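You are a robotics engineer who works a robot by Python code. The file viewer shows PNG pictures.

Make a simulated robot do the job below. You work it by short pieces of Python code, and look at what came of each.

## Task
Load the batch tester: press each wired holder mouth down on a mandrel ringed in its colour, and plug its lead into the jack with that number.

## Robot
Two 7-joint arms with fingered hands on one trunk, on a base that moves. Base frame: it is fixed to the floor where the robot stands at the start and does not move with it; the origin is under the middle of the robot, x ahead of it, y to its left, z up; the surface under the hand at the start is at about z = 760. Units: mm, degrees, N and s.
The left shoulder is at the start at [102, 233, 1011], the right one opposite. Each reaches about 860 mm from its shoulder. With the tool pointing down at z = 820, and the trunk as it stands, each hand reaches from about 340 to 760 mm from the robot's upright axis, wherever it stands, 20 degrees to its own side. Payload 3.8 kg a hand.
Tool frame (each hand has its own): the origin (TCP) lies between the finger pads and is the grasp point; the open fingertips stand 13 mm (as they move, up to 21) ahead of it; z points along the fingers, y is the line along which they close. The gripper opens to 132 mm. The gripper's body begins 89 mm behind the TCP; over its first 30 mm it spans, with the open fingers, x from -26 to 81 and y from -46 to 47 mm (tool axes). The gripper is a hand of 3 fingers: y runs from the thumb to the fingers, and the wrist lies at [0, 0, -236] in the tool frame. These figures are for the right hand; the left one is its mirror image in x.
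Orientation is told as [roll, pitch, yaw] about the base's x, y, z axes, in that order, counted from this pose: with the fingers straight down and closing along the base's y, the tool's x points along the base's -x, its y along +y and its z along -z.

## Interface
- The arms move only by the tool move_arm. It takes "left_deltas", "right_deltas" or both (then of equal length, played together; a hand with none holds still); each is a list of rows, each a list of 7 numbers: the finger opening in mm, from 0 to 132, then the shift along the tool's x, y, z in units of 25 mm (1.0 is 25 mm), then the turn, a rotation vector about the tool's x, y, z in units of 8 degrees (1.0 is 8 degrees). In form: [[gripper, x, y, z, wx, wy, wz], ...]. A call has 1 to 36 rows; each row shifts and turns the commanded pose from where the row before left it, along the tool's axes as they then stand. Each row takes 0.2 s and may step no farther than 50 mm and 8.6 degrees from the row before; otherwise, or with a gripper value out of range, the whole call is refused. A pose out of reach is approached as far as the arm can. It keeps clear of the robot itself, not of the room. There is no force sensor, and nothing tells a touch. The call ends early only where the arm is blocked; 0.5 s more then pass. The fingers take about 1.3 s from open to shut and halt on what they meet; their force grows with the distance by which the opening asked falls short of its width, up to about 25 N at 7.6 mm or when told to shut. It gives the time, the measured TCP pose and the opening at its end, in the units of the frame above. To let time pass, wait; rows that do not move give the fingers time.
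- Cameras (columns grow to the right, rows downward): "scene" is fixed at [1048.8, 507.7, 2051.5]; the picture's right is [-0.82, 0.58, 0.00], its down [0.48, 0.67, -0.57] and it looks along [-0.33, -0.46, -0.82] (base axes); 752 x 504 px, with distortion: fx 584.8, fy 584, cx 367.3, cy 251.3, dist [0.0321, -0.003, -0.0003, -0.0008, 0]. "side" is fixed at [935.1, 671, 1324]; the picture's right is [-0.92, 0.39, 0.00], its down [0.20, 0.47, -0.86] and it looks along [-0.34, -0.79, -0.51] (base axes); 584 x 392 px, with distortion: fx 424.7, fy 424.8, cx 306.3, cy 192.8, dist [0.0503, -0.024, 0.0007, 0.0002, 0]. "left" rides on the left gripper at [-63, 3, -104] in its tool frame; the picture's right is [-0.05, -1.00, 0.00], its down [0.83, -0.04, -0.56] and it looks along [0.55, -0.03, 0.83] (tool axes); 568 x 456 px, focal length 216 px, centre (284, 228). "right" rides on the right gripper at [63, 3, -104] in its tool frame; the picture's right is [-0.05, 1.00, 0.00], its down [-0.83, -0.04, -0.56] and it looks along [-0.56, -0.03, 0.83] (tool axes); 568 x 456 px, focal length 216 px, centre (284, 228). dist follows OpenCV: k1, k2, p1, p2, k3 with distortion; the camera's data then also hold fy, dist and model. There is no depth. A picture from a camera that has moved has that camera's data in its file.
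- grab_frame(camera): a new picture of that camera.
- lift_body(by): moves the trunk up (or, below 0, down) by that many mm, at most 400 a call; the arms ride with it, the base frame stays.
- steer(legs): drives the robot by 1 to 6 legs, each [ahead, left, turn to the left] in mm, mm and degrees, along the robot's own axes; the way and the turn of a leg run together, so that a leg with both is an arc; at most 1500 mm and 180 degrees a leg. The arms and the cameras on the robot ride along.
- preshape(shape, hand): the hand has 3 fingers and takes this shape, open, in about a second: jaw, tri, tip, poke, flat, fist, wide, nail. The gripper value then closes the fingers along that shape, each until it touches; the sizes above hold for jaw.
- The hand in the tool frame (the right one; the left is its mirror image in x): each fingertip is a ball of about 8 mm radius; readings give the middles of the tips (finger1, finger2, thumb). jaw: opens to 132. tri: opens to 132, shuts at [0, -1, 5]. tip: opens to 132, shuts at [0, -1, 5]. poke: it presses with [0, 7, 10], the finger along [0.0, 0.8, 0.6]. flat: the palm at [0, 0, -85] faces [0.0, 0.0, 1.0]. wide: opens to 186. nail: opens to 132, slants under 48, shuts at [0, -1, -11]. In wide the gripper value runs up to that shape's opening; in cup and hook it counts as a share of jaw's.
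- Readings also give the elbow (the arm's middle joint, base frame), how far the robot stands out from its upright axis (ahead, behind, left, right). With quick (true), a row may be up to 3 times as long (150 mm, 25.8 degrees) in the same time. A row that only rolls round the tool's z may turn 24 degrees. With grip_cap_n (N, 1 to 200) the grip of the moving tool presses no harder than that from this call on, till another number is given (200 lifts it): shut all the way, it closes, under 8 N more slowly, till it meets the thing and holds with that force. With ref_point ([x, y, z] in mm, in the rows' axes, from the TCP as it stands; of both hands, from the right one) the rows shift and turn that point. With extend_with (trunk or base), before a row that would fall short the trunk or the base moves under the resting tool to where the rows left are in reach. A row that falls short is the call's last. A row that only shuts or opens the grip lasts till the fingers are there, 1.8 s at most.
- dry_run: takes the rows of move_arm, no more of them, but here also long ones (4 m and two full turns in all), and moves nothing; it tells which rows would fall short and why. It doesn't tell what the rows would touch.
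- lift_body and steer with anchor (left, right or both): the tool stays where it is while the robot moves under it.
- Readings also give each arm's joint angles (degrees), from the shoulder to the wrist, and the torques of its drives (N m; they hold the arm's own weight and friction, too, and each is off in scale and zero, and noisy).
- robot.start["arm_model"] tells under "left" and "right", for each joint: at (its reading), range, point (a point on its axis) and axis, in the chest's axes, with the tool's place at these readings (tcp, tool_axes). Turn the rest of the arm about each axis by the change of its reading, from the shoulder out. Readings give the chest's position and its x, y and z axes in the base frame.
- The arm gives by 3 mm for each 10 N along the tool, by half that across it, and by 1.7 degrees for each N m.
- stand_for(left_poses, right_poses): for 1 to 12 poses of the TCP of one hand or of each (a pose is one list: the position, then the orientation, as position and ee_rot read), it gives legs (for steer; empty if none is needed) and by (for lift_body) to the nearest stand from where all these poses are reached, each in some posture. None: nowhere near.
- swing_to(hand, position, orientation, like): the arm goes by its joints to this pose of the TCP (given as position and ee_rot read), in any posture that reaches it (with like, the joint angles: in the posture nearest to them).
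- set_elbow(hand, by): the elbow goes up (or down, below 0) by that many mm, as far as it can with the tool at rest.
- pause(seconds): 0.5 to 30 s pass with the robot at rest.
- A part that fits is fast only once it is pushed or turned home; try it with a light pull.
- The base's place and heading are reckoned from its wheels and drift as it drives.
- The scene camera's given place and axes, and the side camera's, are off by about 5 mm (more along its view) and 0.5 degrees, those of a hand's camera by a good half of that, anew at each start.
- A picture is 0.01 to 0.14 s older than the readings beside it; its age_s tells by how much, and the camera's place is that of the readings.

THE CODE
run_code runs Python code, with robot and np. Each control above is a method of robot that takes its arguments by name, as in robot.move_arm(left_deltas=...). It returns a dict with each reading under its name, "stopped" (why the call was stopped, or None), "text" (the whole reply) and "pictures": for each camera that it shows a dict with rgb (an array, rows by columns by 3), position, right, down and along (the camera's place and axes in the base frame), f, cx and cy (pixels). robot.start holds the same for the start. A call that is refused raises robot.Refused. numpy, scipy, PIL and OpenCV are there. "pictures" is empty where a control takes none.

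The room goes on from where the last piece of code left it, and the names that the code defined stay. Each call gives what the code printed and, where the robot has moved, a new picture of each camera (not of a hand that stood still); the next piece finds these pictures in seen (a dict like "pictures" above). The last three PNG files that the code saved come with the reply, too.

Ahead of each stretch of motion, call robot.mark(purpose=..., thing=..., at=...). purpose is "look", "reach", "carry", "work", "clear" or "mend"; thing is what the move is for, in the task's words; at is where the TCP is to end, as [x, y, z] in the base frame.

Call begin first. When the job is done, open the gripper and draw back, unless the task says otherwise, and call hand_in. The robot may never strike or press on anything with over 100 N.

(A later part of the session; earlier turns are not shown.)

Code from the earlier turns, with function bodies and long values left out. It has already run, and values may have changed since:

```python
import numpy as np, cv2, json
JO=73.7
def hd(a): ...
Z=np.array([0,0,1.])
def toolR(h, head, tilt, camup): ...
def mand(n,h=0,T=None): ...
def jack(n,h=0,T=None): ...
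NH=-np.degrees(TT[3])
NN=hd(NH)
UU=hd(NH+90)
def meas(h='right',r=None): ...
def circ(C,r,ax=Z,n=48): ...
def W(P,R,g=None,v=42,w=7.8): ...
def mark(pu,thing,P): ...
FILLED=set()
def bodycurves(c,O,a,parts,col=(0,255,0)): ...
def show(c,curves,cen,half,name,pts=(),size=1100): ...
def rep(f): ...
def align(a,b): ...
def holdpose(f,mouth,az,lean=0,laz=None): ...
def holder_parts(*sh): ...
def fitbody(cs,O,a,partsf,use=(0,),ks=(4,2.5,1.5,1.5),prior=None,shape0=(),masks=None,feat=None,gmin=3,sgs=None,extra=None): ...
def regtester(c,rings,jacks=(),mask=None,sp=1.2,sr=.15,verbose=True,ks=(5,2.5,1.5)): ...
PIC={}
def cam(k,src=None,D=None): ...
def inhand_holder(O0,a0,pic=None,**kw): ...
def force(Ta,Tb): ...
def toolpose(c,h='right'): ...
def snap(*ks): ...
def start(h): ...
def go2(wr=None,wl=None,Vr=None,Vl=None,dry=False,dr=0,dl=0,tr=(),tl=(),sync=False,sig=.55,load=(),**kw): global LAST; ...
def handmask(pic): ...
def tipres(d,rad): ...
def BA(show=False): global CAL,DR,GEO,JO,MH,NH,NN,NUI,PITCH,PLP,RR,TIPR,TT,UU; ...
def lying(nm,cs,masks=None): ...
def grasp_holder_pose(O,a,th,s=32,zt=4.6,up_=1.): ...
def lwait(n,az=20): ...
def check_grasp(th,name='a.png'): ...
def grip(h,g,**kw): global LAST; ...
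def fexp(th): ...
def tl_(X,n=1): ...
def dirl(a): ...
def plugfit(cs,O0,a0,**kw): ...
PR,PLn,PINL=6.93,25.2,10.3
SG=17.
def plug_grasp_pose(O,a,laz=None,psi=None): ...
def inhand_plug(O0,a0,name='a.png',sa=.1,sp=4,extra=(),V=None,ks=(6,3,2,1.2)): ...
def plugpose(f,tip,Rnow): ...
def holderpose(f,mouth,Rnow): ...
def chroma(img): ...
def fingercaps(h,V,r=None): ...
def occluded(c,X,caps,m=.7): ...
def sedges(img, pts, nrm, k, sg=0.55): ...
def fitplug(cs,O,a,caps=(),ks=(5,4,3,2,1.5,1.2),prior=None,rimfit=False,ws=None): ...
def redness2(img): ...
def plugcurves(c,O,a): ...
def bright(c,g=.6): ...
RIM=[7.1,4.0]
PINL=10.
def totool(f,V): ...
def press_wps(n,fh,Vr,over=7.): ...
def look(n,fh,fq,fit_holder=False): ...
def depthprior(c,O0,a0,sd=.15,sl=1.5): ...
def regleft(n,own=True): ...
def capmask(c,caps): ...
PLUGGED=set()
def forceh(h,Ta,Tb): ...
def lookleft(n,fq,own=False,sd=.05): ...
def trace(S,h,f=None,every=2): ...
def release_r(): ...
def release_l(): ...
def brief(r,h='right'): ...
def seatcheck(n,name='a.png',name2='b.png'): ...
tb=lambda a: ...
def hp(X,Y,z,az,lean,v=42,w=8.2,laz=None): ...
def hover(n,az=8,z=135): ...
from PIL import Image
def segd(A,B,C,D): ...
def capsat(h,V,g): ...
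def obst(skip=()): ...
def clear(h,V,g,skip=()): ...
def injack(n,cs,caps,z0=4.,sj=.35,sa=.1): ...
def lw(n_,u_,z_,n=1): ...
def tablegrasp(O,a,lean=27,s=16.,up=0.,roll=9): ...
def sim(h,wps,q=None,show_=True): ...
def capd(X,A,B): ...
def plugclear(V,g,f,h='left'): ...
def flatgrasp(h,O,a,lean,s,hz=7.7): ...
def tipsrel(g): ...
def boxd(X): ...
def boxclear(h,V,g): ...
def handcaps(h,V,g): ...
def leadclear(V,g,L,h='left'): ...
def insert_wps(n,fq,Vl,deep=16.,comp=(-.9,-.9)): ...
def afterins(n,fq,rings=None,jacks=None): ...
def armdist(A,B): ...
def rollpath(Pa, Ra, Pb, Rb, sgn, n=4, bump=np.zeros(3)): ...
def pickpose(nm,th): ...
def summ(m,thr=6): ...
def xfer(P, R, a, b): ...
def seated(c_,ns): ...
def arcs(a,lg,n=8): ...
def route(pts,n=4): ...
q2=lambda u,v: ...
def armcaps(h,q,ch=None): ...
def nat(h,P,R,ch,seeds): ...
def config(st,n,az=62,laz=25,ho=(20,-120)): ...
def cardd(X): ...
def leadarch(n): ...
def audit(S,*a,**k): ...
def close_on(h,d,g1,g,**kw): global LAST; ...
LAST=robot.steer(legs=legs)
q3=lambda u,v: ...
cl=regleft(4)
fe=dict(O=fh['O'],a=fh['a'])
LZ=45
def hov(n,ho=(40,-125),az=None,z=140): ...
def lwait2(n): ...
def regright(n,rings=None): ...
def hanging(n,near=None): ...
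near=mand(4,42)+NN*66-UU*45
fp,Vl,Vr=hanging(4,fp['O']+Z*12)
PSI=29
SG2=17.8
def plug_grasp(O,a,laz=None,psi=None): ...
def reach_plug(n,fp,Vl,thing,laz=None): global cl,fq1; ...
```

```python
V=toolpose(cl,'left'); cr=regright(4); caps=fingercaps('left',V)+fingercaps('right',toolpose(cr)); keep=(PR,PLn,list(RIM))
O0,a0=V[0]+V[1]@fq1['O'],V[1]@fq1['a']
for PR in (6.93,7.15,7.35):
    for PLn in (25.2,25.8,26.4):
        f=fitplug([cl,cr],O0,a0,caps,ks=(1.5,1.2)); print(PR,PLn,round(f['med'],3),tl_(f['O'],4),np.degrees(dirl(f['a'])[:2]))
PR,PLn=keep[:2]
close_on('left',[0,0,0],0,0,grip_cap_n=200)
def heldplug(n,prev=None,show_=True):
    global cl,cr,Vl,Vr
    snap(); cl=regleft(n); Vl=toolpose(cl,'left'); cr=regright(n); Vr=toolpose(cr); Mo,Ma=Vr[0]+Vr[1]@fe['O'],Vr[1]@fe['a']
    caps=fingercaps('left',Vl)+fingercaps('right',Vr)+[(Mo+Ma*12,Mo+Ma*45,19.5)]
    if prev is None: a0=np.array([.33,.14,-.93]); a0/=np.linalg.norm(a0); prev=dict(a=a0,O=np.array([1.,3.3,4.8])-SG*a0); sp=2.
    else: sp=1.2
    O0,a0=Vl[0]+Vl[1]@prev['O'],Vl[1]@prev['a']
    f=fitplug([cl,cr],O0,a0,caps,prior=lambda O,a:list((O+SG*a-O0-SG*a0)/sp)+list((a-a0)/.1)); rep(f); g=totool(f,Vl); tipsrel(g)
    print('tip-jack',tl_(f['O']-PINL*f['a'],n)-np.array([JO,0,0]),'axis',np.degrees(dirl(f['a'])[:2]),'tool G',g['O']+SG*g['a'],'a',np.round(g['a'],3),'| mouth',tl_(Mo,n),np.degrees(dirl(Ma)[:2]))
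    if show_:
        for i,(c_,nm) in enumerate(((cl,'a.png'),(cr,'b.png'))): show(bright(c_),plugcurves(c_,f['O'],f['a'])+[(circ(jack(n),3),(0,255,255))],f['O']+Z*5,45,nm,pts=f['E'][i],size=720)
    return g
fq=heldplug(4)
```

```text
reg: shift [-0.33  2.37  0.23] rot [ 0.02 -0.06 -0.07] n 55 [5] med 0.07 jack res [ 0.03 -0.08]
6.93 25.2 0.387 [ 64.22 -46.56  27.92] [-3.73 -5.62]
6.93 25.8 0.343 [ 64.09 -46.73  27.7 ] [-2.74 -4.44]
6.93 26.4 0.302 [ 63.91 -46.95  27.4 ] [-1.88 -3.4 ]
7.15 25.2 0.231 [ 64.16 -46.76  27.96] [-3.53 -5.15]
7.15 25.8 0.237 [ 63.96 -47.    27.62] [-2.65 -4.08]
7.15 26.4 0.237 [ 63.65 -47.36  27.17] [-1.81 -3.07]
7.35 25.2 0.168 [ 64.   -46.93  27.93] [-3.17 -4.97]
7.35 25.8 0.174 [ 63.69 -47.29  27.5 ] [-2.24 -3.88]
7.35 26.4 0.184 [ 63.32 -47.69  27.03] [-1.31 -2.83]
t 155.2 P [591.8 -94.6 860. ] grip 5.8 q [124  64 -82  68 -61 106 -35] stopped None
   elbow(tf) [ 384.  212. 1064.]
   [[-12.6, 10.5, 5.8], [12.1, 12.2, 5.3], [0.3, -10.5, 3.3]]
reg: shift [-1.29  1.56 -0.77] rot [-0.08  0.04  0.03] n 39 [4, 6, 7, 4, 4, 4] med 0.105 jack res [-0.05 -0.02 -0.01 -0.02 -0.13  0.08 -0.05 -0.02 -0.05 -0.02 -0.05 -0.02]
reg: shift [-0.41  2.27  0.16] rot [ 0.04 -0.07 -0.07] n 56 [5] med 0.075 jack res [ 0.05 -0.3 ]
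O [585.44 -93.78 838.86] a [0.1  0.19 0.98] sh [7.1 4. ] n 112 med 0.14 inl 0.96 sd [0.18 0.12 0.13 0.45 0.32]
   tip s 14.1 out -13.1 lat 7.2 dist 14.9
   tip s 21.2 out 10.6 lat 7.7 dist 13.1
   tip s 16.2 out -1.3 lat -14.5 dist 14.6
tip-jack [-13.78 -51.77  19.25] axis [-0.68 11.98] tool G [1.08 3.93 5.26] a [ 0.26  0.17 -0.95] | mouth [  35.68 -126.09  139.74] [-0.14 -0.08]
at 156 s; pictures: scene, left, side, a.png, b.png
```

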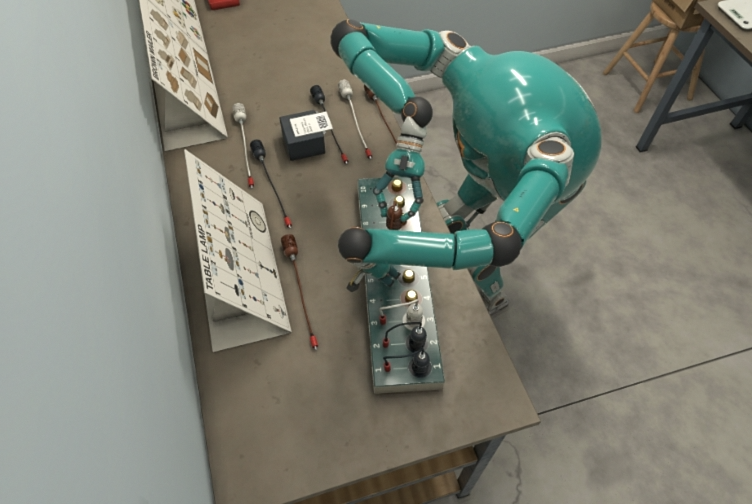

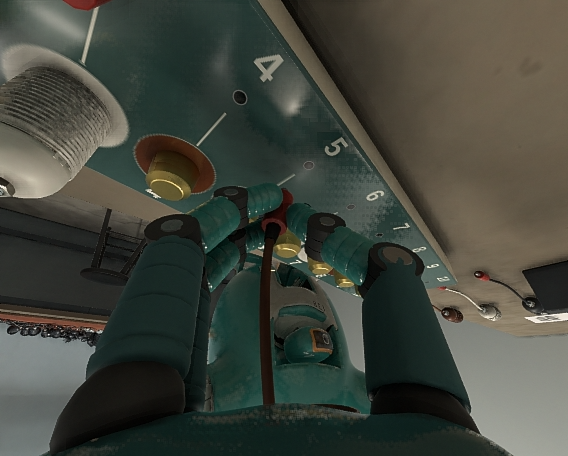

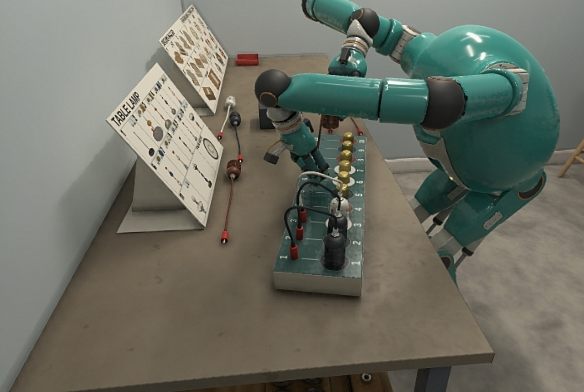

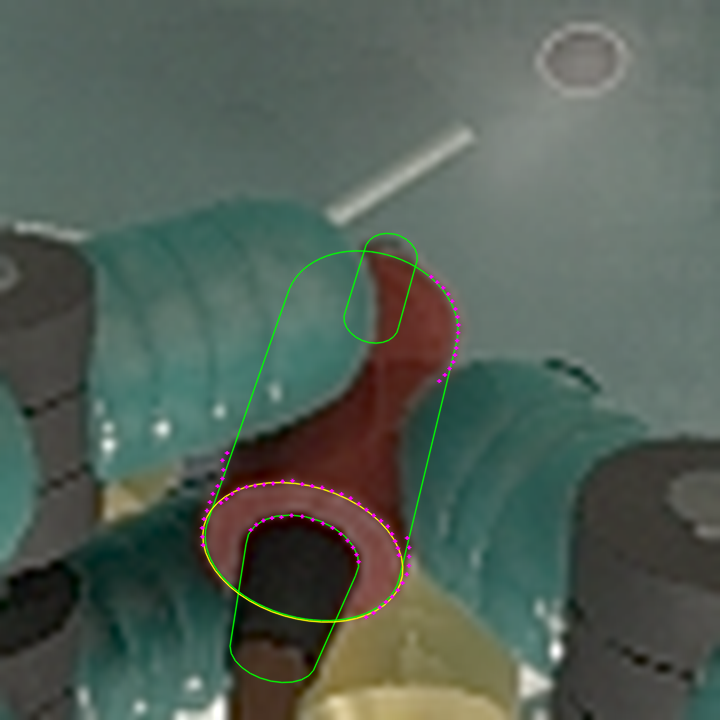

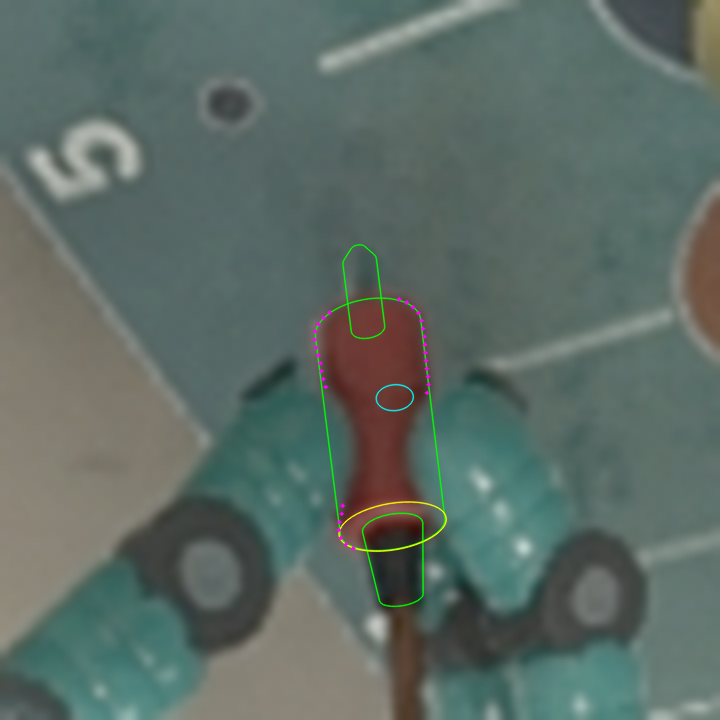

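```python
PR=7.3
def lower(n,thing,azp=66,laz=40,dry=False):
    global fe,fq
    PR_,RR_=holdpose(fe,mand(n,31),NH+azp); PL_,RL_=plugpose(fq,jack(n,6),toolR('left',NH+180+laz,16,False))
    print(clear('right',(PR_-Z*31,RR_),45,(n,)),clear('left',(PL_-Z*16,RL_),28,(n,)))
    wr=[W(PR_+Z*34-UU*12,RR_,v=28,w=7),W(PR_,RR_,v=14)]; wl=[W(PL_+Z*9-UU*4,RL_,v=10,w=3),W(PL_,RL_,v=4)]
    S=go2(wr,wl,Vr,Vl,dry=True,sync=True); audit(S,every=4,f=fe)
    if dry or not S['ok']: return
    mark('carry',thing,PR_); go2(wr,wl,Vr,Vl,sync=True,grip_cap_n=200); print(LAST['right_fingertips'],LAST['left_fingertips'])
    snap(); f=inhand_holder(fe['O'],fe['a'],pic=PIC['right'],name='c.png'); fe=dict(O=f['O'],a=f['a'])
    fq=heldplug(n,fq)
lower(4,'brown holder onto mandrel 4, its plug to jack 4')
```

```text
([(np.float64(19.7), 'H3', 4), (np.float64(26.7), 'M5', 9)], 'panel', np.float64(13.9)) ([(np.float64(11.3), 'S3', 5), (np.float64(12.4), 'P3', 5)], 'panel', np.float64(4.6))
10 rows ['every row is in reach']
0 arms 69  | r [547  24 946] q[ 143   39  -79  109 -111   61  157] card 339 lead 162 e 0 | l [594  91 860] q[124  64 -84  68 -61 106 -35] card 207 lead 32 e 0
4 arms 29  | r [541 108 893] q[ 138   21  -79   93 -121   64  161] card 319 lead 77 e 0 | l [610 117 857] q[128  61 -90  65 -67 106 -40] card 196 lead 20 e 0
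8 arms 17  | r [541 147 844] q[ 132   12  -79   84 -128   64  160] card 297 lead 37 e 0 | l [616 129 848] q[130  60 -94  64 -68 104 -42] card 189 lead 9 e 0
9 arms 16  | r [541 148 840] q[ 131   12  -78   83 -129   64  159] card 296 lead 36 e 0 | l [616 129 847] q[130  60 -95  64 -68 104 -43] card 188 lead 9 e 0
{'right card': 297, 'right leads': 36, 'right -err': 0, 'left card': 189, 'left leads': 9, 'left -err': 0, 'arms': 17}
t 158.5 P [559.4 -23.  876.2] grip 30.6 q [ 138   13  -85   83 -123   58  164] stopped None
   elbow(tf) [ 504. -284. 1073.]
   right rows 10 off [1.4 1.6 1. ] [ 0.19  0.23 -0.18]
t 158.5 P [626.  -62.7 845.3] grip 6.7 q [128  60 -90  63 -70 106 -42] stopped None
   elbow(tf) [ 403.  192. 1071.]
   left rows 10 off [-0.6  0.5 -1.7] [-0.32  0.29  0.19]
[[12.2, 23.6, 6.2], [-11.9, 24.5, 4.7], [-0.3, -23.2, 3.1]] [[-12.6, 10.5, 5.8], [12.1, 12.2, 5.3], [0.0, -7.1, 1.8]]
O [22.03  0.22 27.28] a [-0.71  0.01 -0.7 ] sh [] n 256 med 0.31 inl 0.81 sd [0.2  0.06 0.23 0.35 0.54]
theta 44.6 G [-0.76  0.7   4.82]
reg: shift [ 0.83  0.69 -0.13] rot [-0.06  0.08 -0.02] n 19 [4, 4, 4, 4] med 0.03 jack res [ 0.   -0.02  0.   -0.02  0.   -0.02  0.   -0.02]
reg: shift [-0.41  1.46  0.14] rot [-0.04  0.04 -0.09] n 44 [4, 5] med 0.11 jack res [-0.13 -0.27  0.06 -0.48]
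O [621.94 -57.9  825.32] a [0.04 0.03 1.  ] sh [7.1 4. ] n 108 med 0.13 inl 0.91 sd [0.2  0.11 0.08 0.42 0.34]
   tip s 14.8 out -13.3 lat 6.4 dist 14.8
   tip s 21.2 out 10.6 lat 7.0 dist 12.7
   tip s 18.1 out -2.0 lat -12.1 dist 12.3
tip-jack [-0.89 -0.64  5.5 ] axis [0.96 2.33] tool G [1.12 4.59 5.57] a [ 0.22  0.19 -0.96] | mouth [ 1.3   3.71 31.78] [-1.97 -3.3 ]
at 159 s; pictures: scene, right, left, side, c.png, a.png, b.png
```

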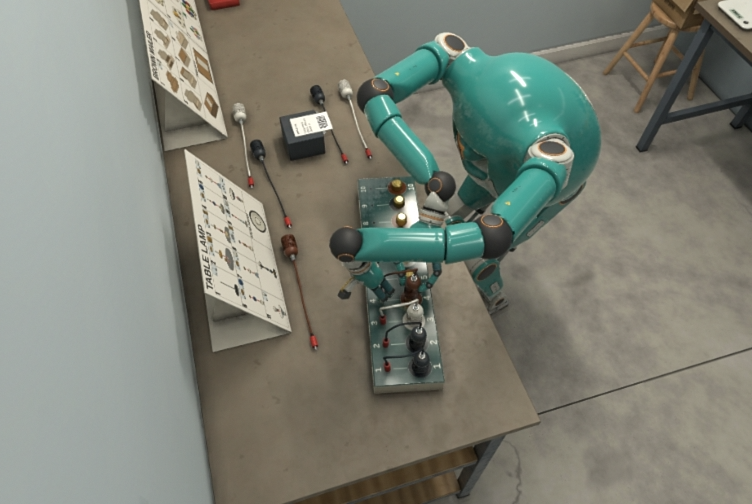

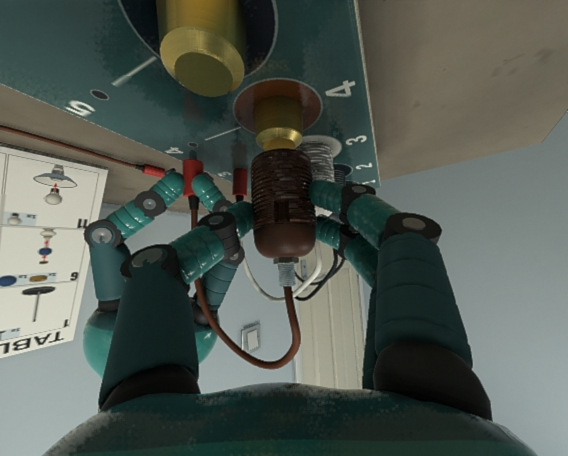

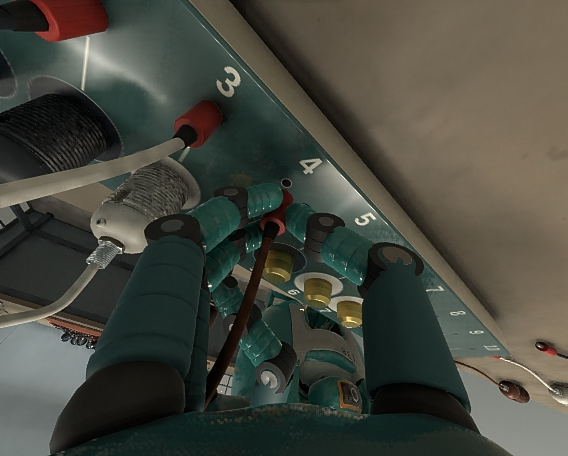

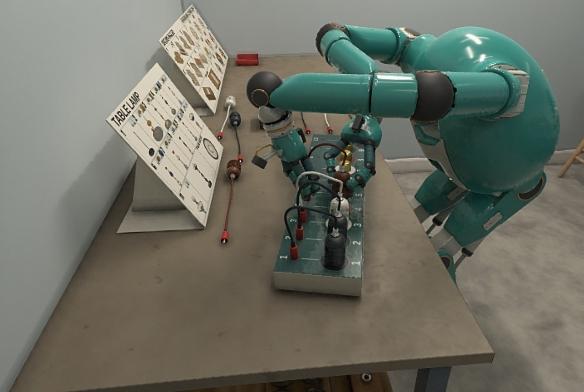

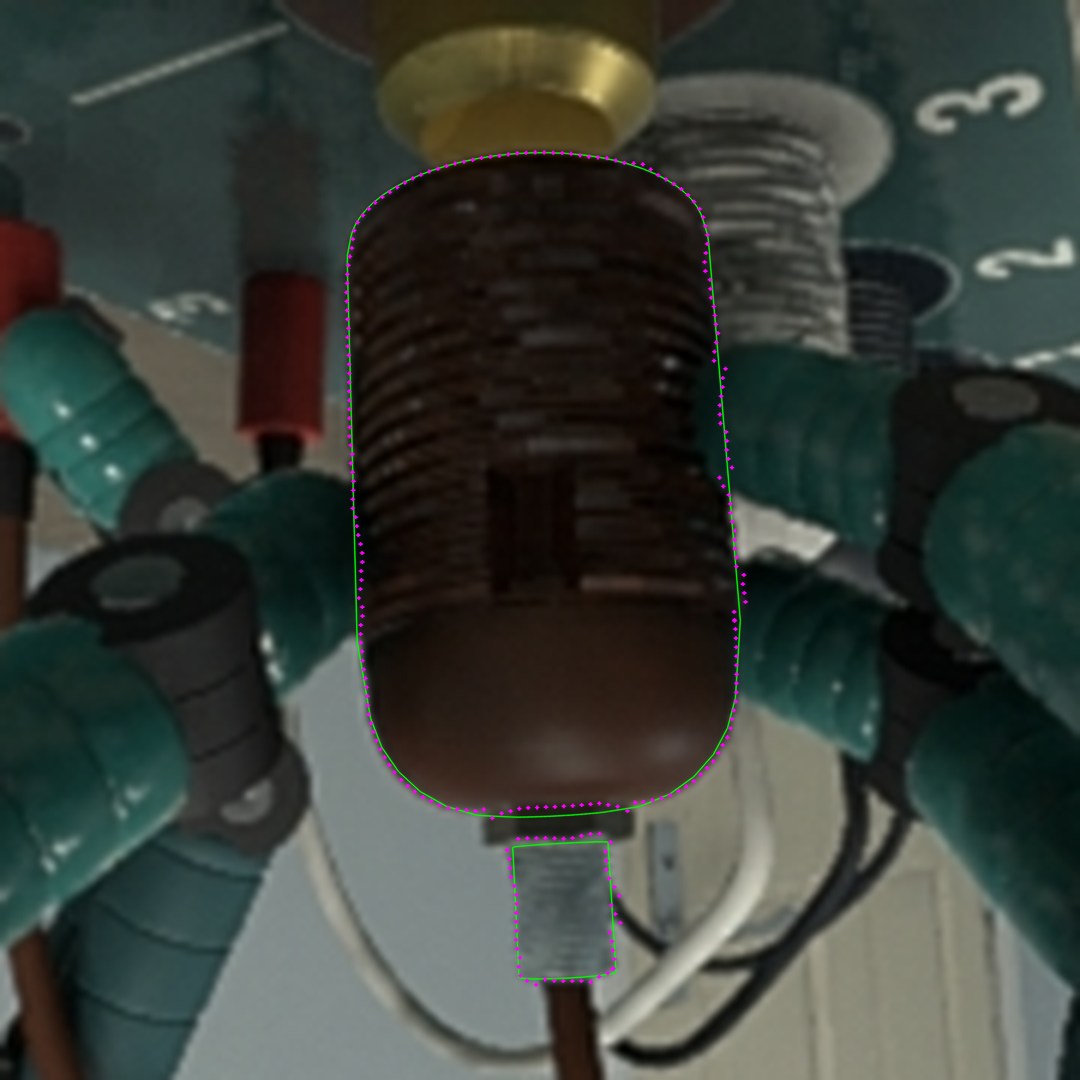

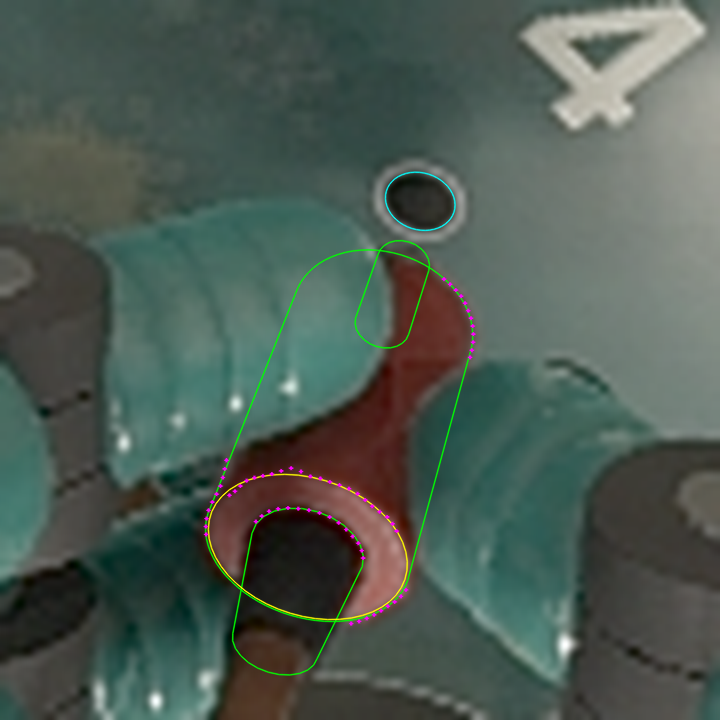

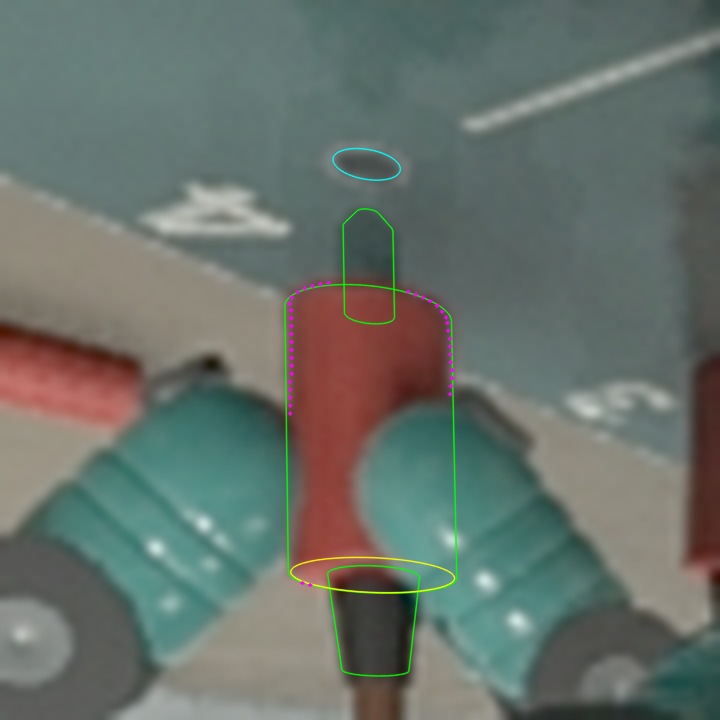

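```python
PR=7.1
def press(n,thing,over=9.):
    global fq
    T0=LAST['right_joint torques']
    wr=press_wps(n,fe,Vr,over=over); PL_,RL_=plugpose(fq,jack(n,4.),Vl[1]); wl=[W(PL_,RL_,v=2,w=1)]
    mark('work',thing,wr[-1]['P']); S=go2(wr,wl,Vr,Vl,load=('right',))
    print('force',force(T0,LAST['right_joint torques']),LAST['right_fingertips'],LAST['left_fingertips'])
    fq=heldplug(n,fq)
    g=fitbody([cr],mand(n),Z,holder_parts,use=(0,1),masks=[capmask(cr,fingercaps('right',Vr))],ks=(3,2,1.5,1.2),prior=lambda O,a:list((O-mand(n))[:2]/.3)+list(a[:2]/.02)); print('holder mouth above panel',g['O']-mand(n),np.degrees(dirl(g['a'])[:2]),g['n'],round(g['med'],2))
    show(bright(cr,.6),bodycurves(cr,mand(n),Z,holder_parts()),mand(n,25),80,'c.png',size=800)
t_=np.radians(43.6); a_=np.array([-np.cos(t_),.01,-np.sin(t_)]); fe=dict(O=fe['O']+32*fe['a']-32*a_,a=a_)
press(4,'press the brown holder down on mandrel 4')
```

```text
t 160.6 P [557.5 -25.2 843.6] grip 30.7 q [ 135   12  -86   82 -124   58  163] stopped None
   elbow(tf) [ 504. -281. 1053.]
   right rows 9 off [-0.9 -0.8  7.9] [ 0.25 -0.6   0.  ]
t 160.6 P [626.9 -64.4 844. ] grip 6.7 q [128  61 -90  66 -72 105 -40] stopped None
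   elbow(tf) [ 397.  195. 1070.]
   left rows 9 off [ 0.9 -1.1  0.2] [ 0.25 -0.16 -0.02]
force [ -3.05  -2.35 -13.95] [[11.6, 21.3, 4.7], [-11.9, 23.1, 5.3], [-0.3, -23.2, 3.1]] [[-12.6, 10.5, 5.8], [12.1, 12.2, 5.3], [0.0, -7.1, 1.8]]
reg: shift [ 0.18 -0.45  0.22] rot [-0.04  0.04 -0.06] n 21 [4, 4, 4, 4] med 0.04 jack res [0.02 0.01 0.02 0.01 0.02 0.01 0.02 0.01]
reg: shift [-2.67  1.76 -0.8 ] rot [ 0.04  0.03 -0.05] n 50 [4, 5] med 0.105 jack res [-0.26 -0.38  0.27 -0.59]
O [622.22 -58.52 824.63] a [-0.01 -0.    1.  ] sh [7.1 4. ] n 107 med 0.2 inl 0.97 sd [0.23 0.12 0.09 0.45 0.35]
   tip s 14.7 out -13.1 lat 6.4 dist 14.6
   tip s 21.0 out 10.9 lat 6.9 dist 12.9
   tip s 17.9 out -1.7 lat -12.2 dist 12.3
tip-jack [-0.11 -0.59  4.8 ] axis [-0.27 -0.16] tool G [0.93 4.65 5.38] a [ 0.22  0.19 -0.95] | mouth [-0.33 -0.1  -0.49] [-0.43 -0.69]
holder mouth above panel [0.43 0.18 0.71] [0.18 0.67] 188 0.41
at 161 s; pictures: scene, right, side, a.png, b.png, c.png
```

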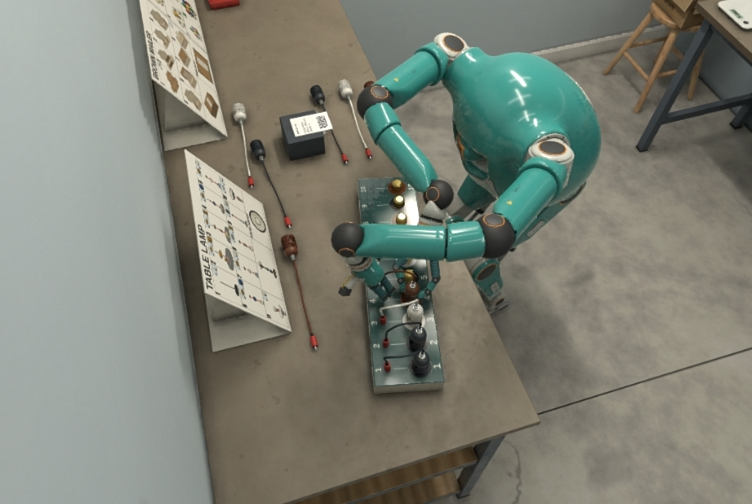

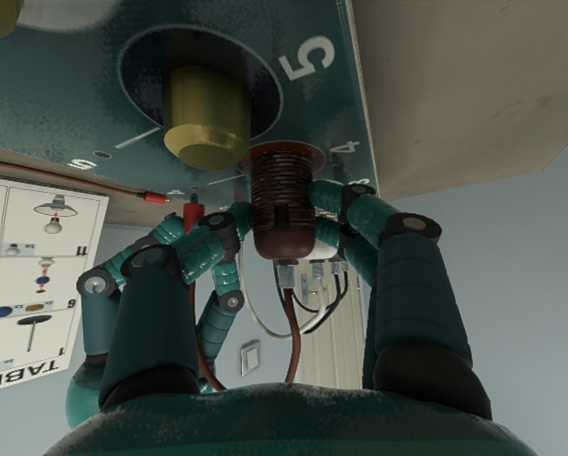

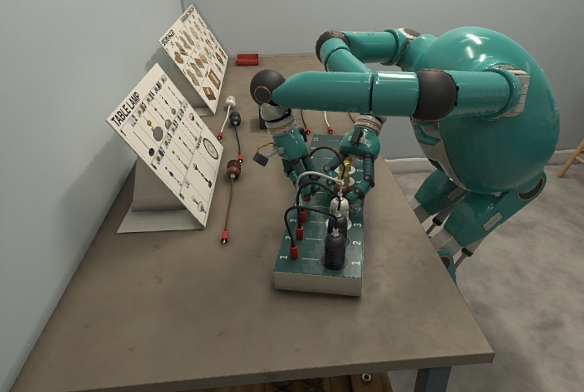

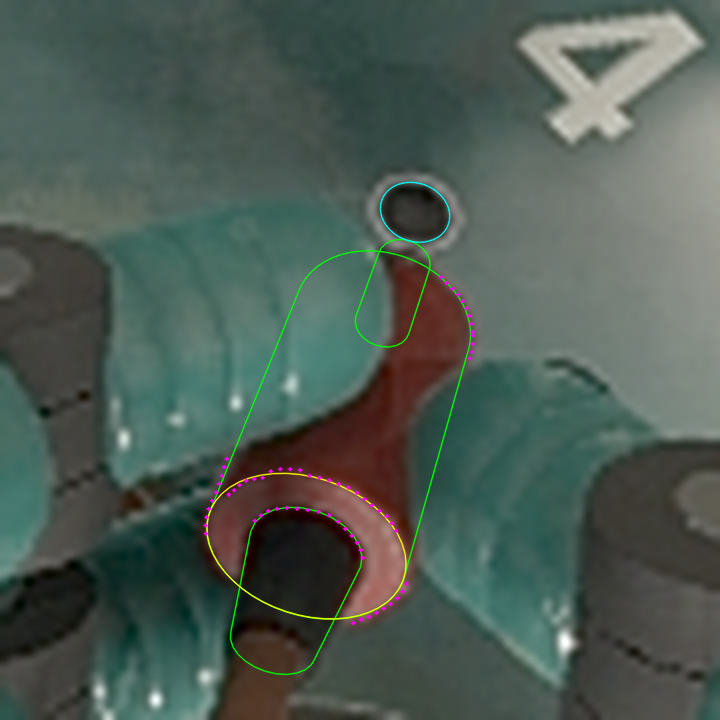

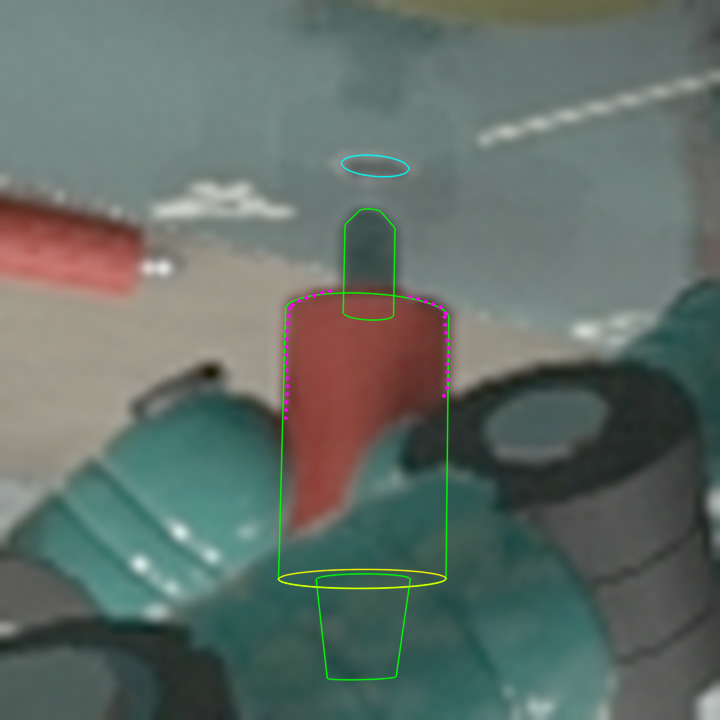

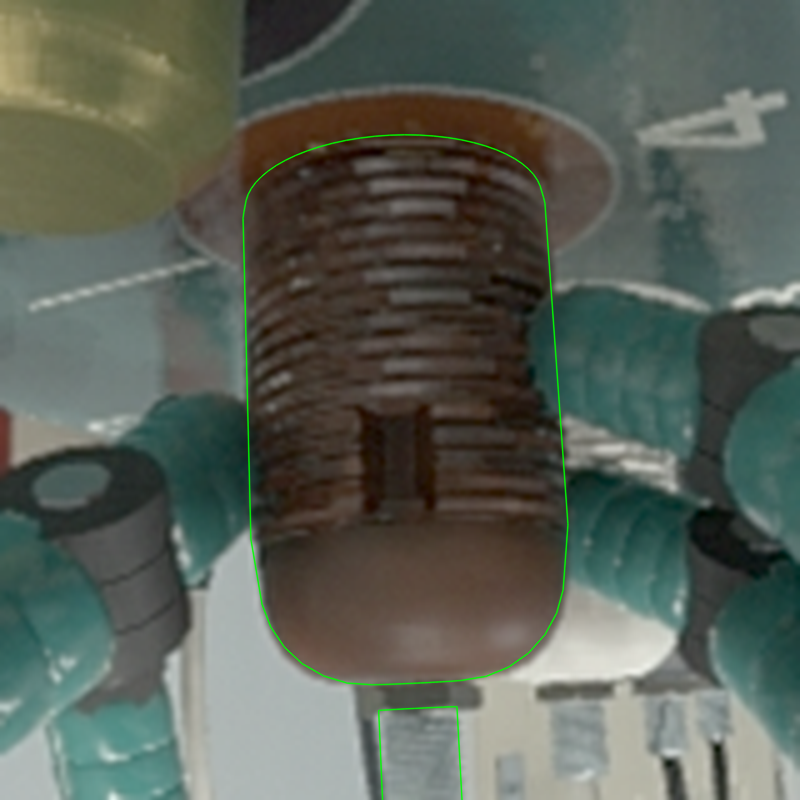

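```python
FILLED.add(4)
def insert(n,thing,deep=16.5,comp=(-.1,-.6)):
    global T0l
    wl=insert_wps(n,fq,Vl,deep,comp); T0l=LAST['left_joint torques']
    mark('work',thing,wl[-1]['P']); S=go2(None,wl,None,Vl,load=('left',))
    print('force',forceh('left',T0l,LAST['left_joint torques']),LAST['left_fingertips']); return seatview(n)
def seatview(n,rigid=True):
    global cl,cr
    snap(); cl=regleft(n,False); V=toolpose(cl,'left'); O0,a0=V[0]+V[1]@fq['O'],V[1]@fq['a']; print('rigid tip',tl_(O0-PINL*a0,n)-np.array([JO,0,0]),np.degrees(dirl(a0)[:2]))
    nb=[k for k in (n-1,n,n+1,n+2,n+3) if 1<=k<=10]; cr=cam('right'); cr=regtester(cr,nb,[k for k in nb if k>n],mask=capmask(cr,fingercaps('right',toolpose(cr))))
    caps=fingercaps('left',V)+fingercaps('right',toolpose(cr))+[(mand(k,12),mand(k,45),19.5) for k in FILLED]
    f=injack(n,[cl,cr],caps,z0=1.5)
    for c_,nm,hh in ((cl,'a.png',40),(cr,'b.png',30)): show(bright(c_),plugcurves(c_,jack(n),Z),jack(n,10),hh,nm,size=720)
    return f
f=insert(4,'plug the brown lead into jack 4')
```

```text
t 162.3 P [627.9 -63.8 830.2] grip 7.2 q [127  61 -90  66 -73 104 -39] stopped None
   elbow(tf) [ 398.  196. 1066.]
   left rows 8 off [1.  0.8 7.5] [ 0.   -0.32  0.1 ]
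force [ -2.7   -2.76 -12.38] [[-12.6, 10.5, 5.8], [12.1, 12.2, 5.3], [-0.2, -7.4, 1.6]]
reg: shift [-0.52  0.42 -0.52] rot [-0.03  0.06 -0.03] n 29 [] med 0.07 jack res []
rigid tip [  0.06  -0.01 -10.58] [-0.31 -0.16]
reg: shift [-2.7   1.72 -0.84] rot [ 0.07 -0.02 -0.03] n 49 [5] med 0.12 jack res [ 0.2 -0.7]
O [622.83 -58.12 810.43] a [0.   0.02 1.  ] sh [7.1 4. ] n 114 med 0.17 inl 0.96 sd [0.19 0.1  0.08 0.39 0.33]
  front [0.16 0.04 0.61] rim [-0.07  0.5  25.8 ] axis [-0.51  1.05]
at 162 s; pictures: scene, left, side, a.png, b.png
```

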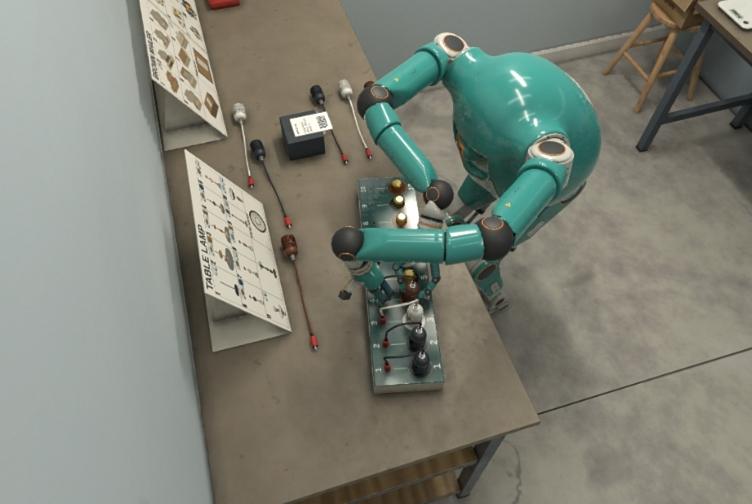

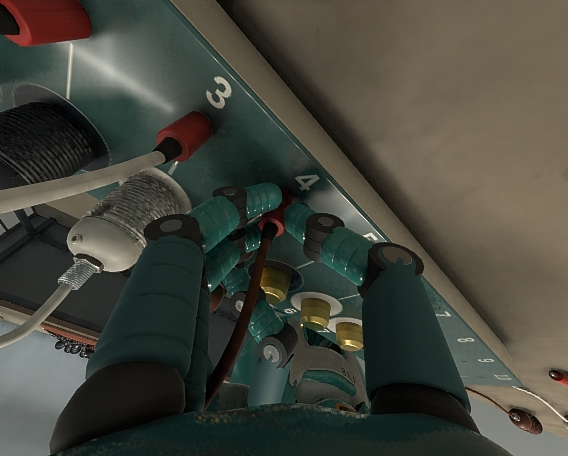

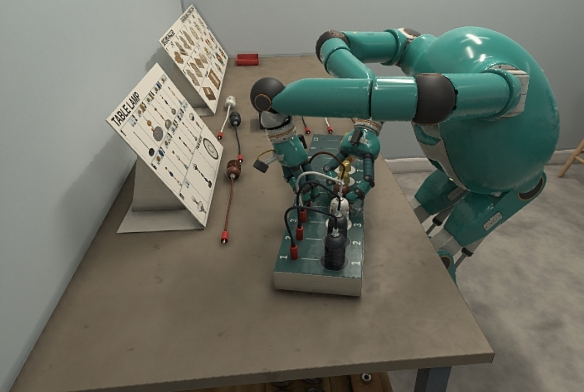

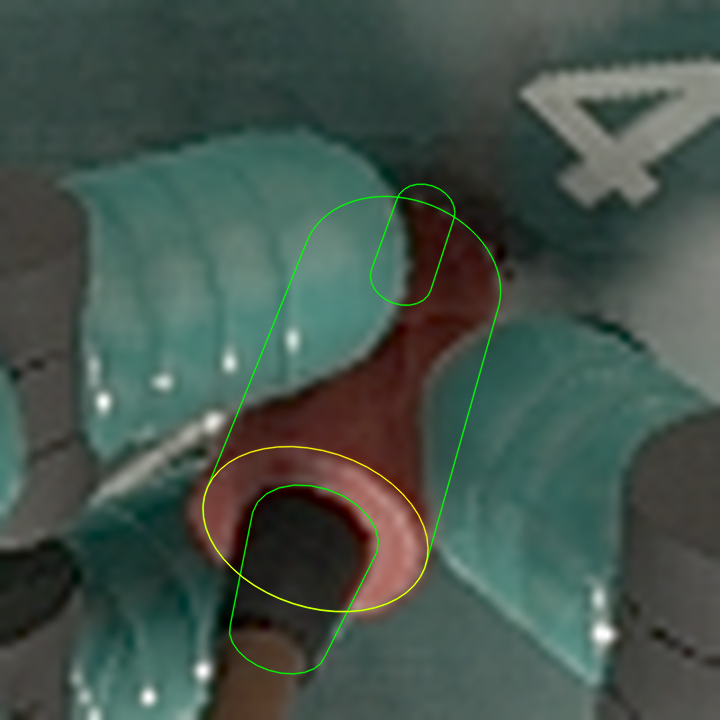

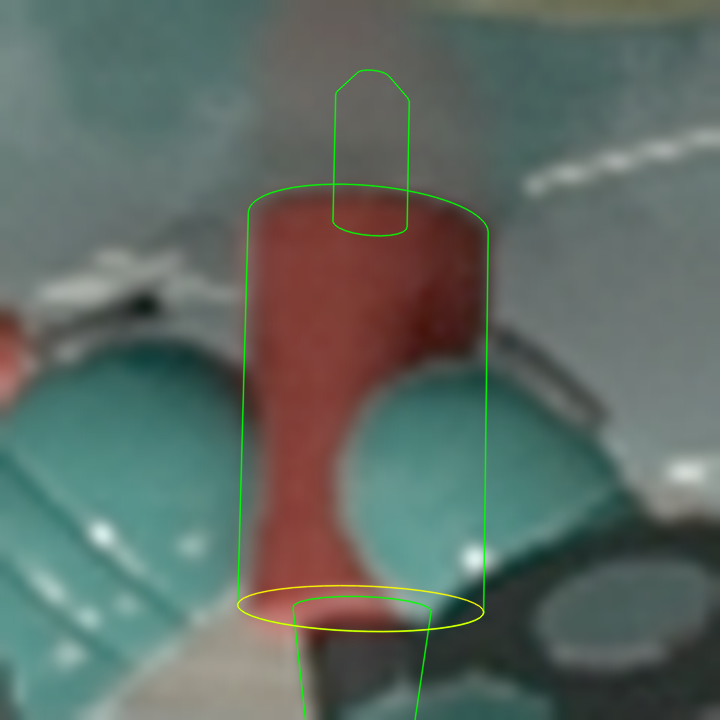

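```python
PLUGGED.add(4)
def gaps(n):
    f=seatview(n); g=fitbody([cr],mand(n),Z,holder_parts,use=(0,1),masks=[capmask(cr,fingercaps('right',toolpose(cr)))],ks=(3,2,1.5,1.2),prior=lambda O,a:list((O-mand(n))[:2]/.3)+list(a[:2]/.02)); print('holder mouth above panel',g['O']-mand(n),np.degrees(dirl(g['a'])[:2]),g['n'],round(g['med'],2))
    show(bright(cr,.6),bodycurves(cr,mand(n),Z,holder_parts()),mand(n,15),50,'c.png',size=800)
Tr,Tl=LAST['right_joint torques'],LAST['left_joint torques']; zr,zl=meas()[0][2],meas('left')[0][2]
P,R=start('right'); P2,R2=start('left')
mark('work','press holder and plug no. 4 fully home',meas()[0]); S=go2([W(P-Z*7,R,v=4)],[W(P2-Z*6,R2,v=3.5)],load=('right','left'))
print('more force',forceh('right',Tr,LAST['right_joint torques']),forceh('left',Tl,LAST['left_joint torques']),'sank',zr-meas()[0][2],zl-meas('left')[0][2],LAST['right_fingertips'],LAST['left_fingertips']); gaps(4)
```

```text
t 163.4 P [557.5 -24.3 842.9] grip 31.4 q [ 132   11  -84   82 -127   60  162] stopped None
   elbow(tf) [ 505. -285. 1037.]
   right rows 4 off [-0.8  0.1 14.1] [ 0.45 -0.42 -0.05]
t 163.4 P [626.6 -64.4 829.4] grip 8.1 q [127  61 -90  66 -73 103 -40] stopped None
   elbow(tf) [ 398.  195. 1064.]
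   left rows 4 off [-0.3  0.3 12.7] [ 0.28 -0.35 -0.14]
more force [  1.43   1.43 -10.33] [  0.6    0.49 -10.67] sank 0.8000000000000682 0.8000000000000682 [[11.6, 21.3, 4.7], [-11.9, 23.1, 5.3], [-0.3, -23.2, 3.1]] [[-11.8, 11.0, 4.5], [12.1, 12.2, 5.3], [0.0, -6.9, 1.5]]
reg: shift [ 0.46  0.31 -1.18] rot [-0.12 -0.05 -0.05] n 30 [] med 0.1 jack res []
rigid tip [  0.48  -0.52 -11.81] [-0.46 -0.38]
reg: shift [-1.13  1.07  0.97] rot [ 0.11 -0.04  0.03] n 48 [5] med 0.165 jack res [ 0.27 -0.64]
O [622.9  -58.14 810.39] a [-0.    0.01  1.  ] sh [7.1 4. ] n 112 med 0.17 inl 0.96 sd [0.19 0.08 0.08 0.36 0.34]
  front [0.23 0.05 0.57] rim [ 0.01  0.22 25.77] axis [-0.51  0.38]
holder mouth above panel [0.51 0.13 0.87] [0.52 1.82] 187 0.47
at 163 s; pictures: scene, side, a.png, b.png, c.png
```

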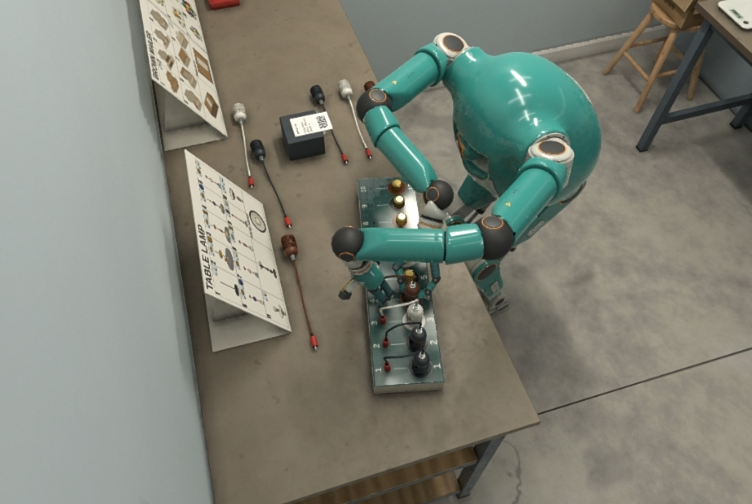

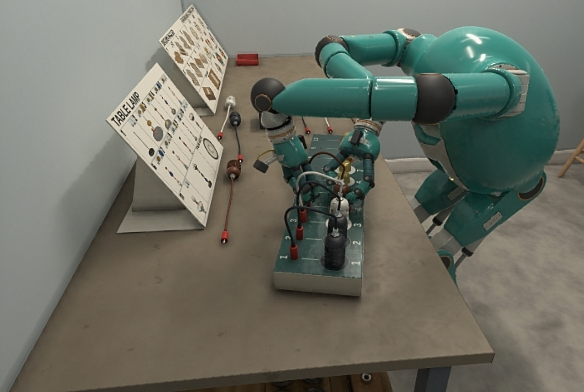

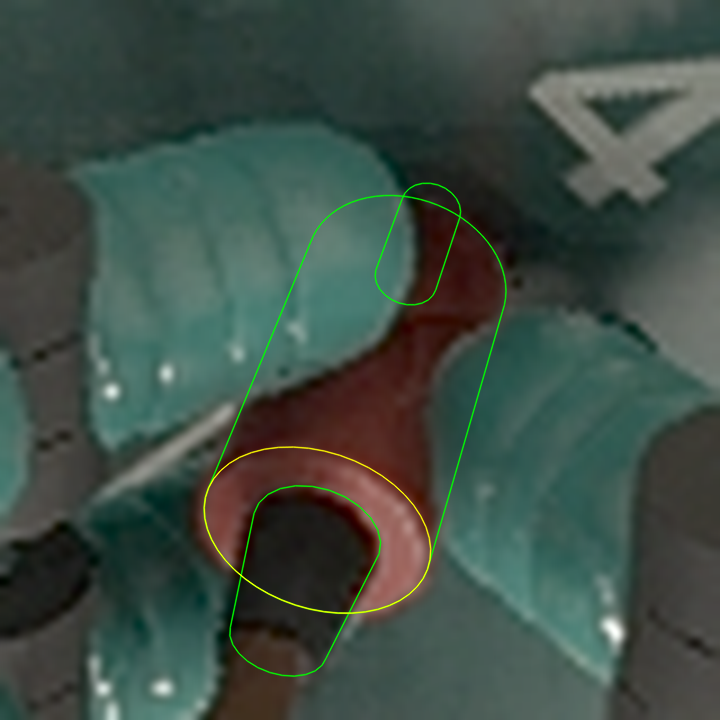

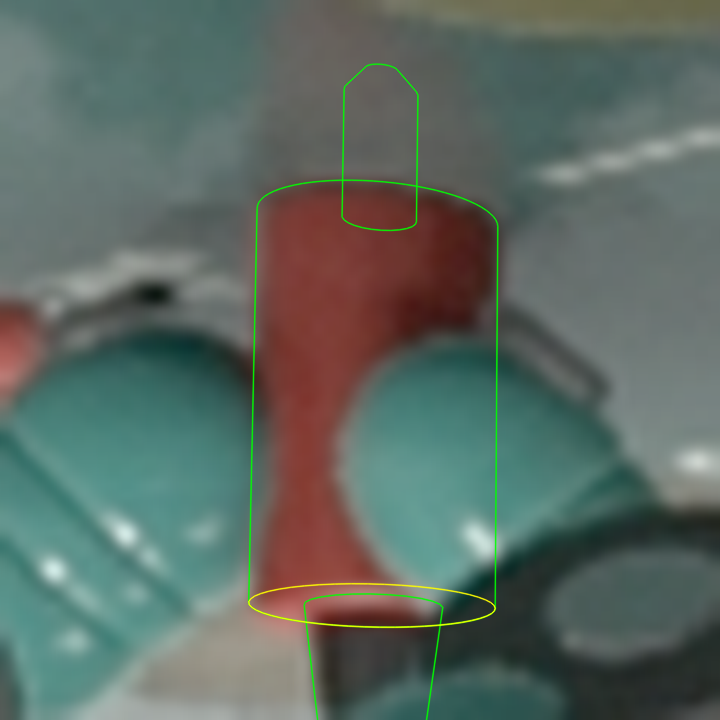

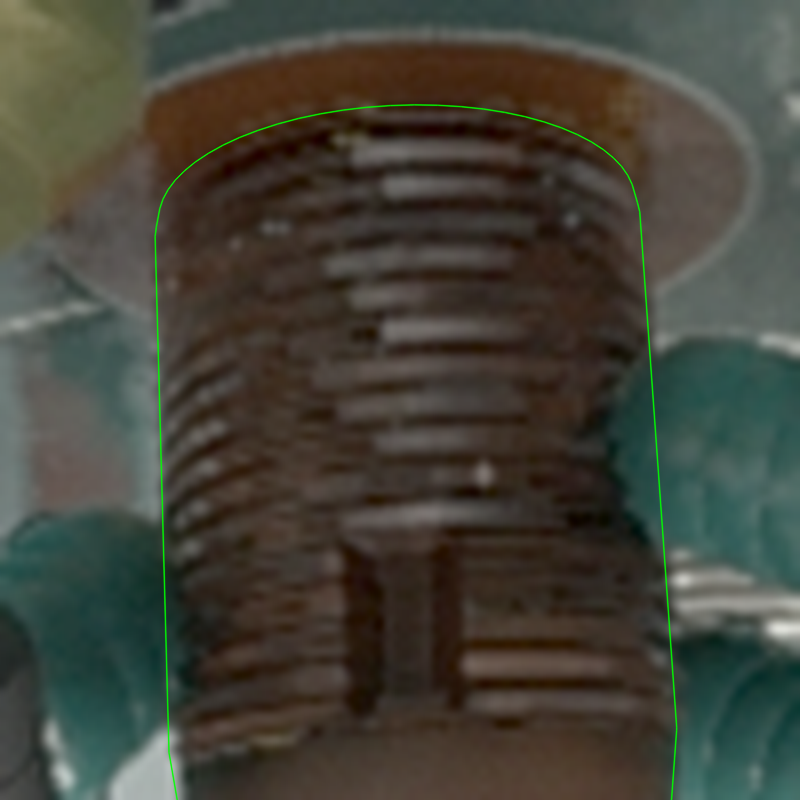

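```python
P,R=meas(); P2,R2=meas('left')
mark('work','try holder and plug no. 4 with a light pull',P); S=go2([W(P+Z*3.8,R,v=9)],[W(P2+Z*3.4,R2,v=8)],load=('right','left'))
print('force vs loaded',forceh('right',Tr,LAST['right_joint torques']),forceh('left',Tl,LAST['left_joint torques']),'left vs free',forceh('left',T0l,LAST['left_joint torques']),'rose',meas()[0][2]-P[2],meas('left')[0][2]-P2[2]); gaps(4)
```

```text
t 164.7 P [556.8 -24.5 844.6] grip 31.0 q [ 133   11  -83   82 -125   61  160] stopped None
   elbow(tf) [ 504. -282. 1041.]
   right rows 4 off [-0.7 -0.1 -2.1] [-0.8   1.15  0.2 ]
t 164.7 P [628.1 -64.2 831. ] grip 7.0 q [127  61 -90  67 -72 104 -39] stopped None
   elbow(tf) [ 395.  197. 1066.]
   left rows 4 off [ 1.5  0.1 -1.8] [-0.51  0.5   0.09]
force vs loaded [ 4.52  2.28 17.39] [ 0.44  4.78 18.68] left vs free [-2.35  1.97  6.3 ] rose 1.7000000000000455 1.6000000000000227
reg: shift [ 0.04  0.69 -1.25] rot [-0.13  0.02 -0.09] n 30 [] med 0.11 jack res []
rigid tip [  0.07   0.29 -10.19] [-0.06  0.1 ]
reg: shift [-1.7   1.7   0.78] rot [ 0.04 -0.01  0.04] n 52 [5] med 0.17 jack res [ 0.2  -0.47]
O [623.05 -57.9  810.56] a [0.   0.04 1.  ] sh [7.1 4. ] n 104 med 0.15 inl 1.0 sd [0.21 0.1  0.08 0.4  0.38]
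  front [0.24 0.34 0.73] rim [-0.3   1.3  25.91] axis [-1.23  2.19]
holder mouth above panel [-0.    0.1   0.63] [0.92 1.74] 190 0.35
at 165 s; pictures: scene, side, a.png, b.png, c.png
```

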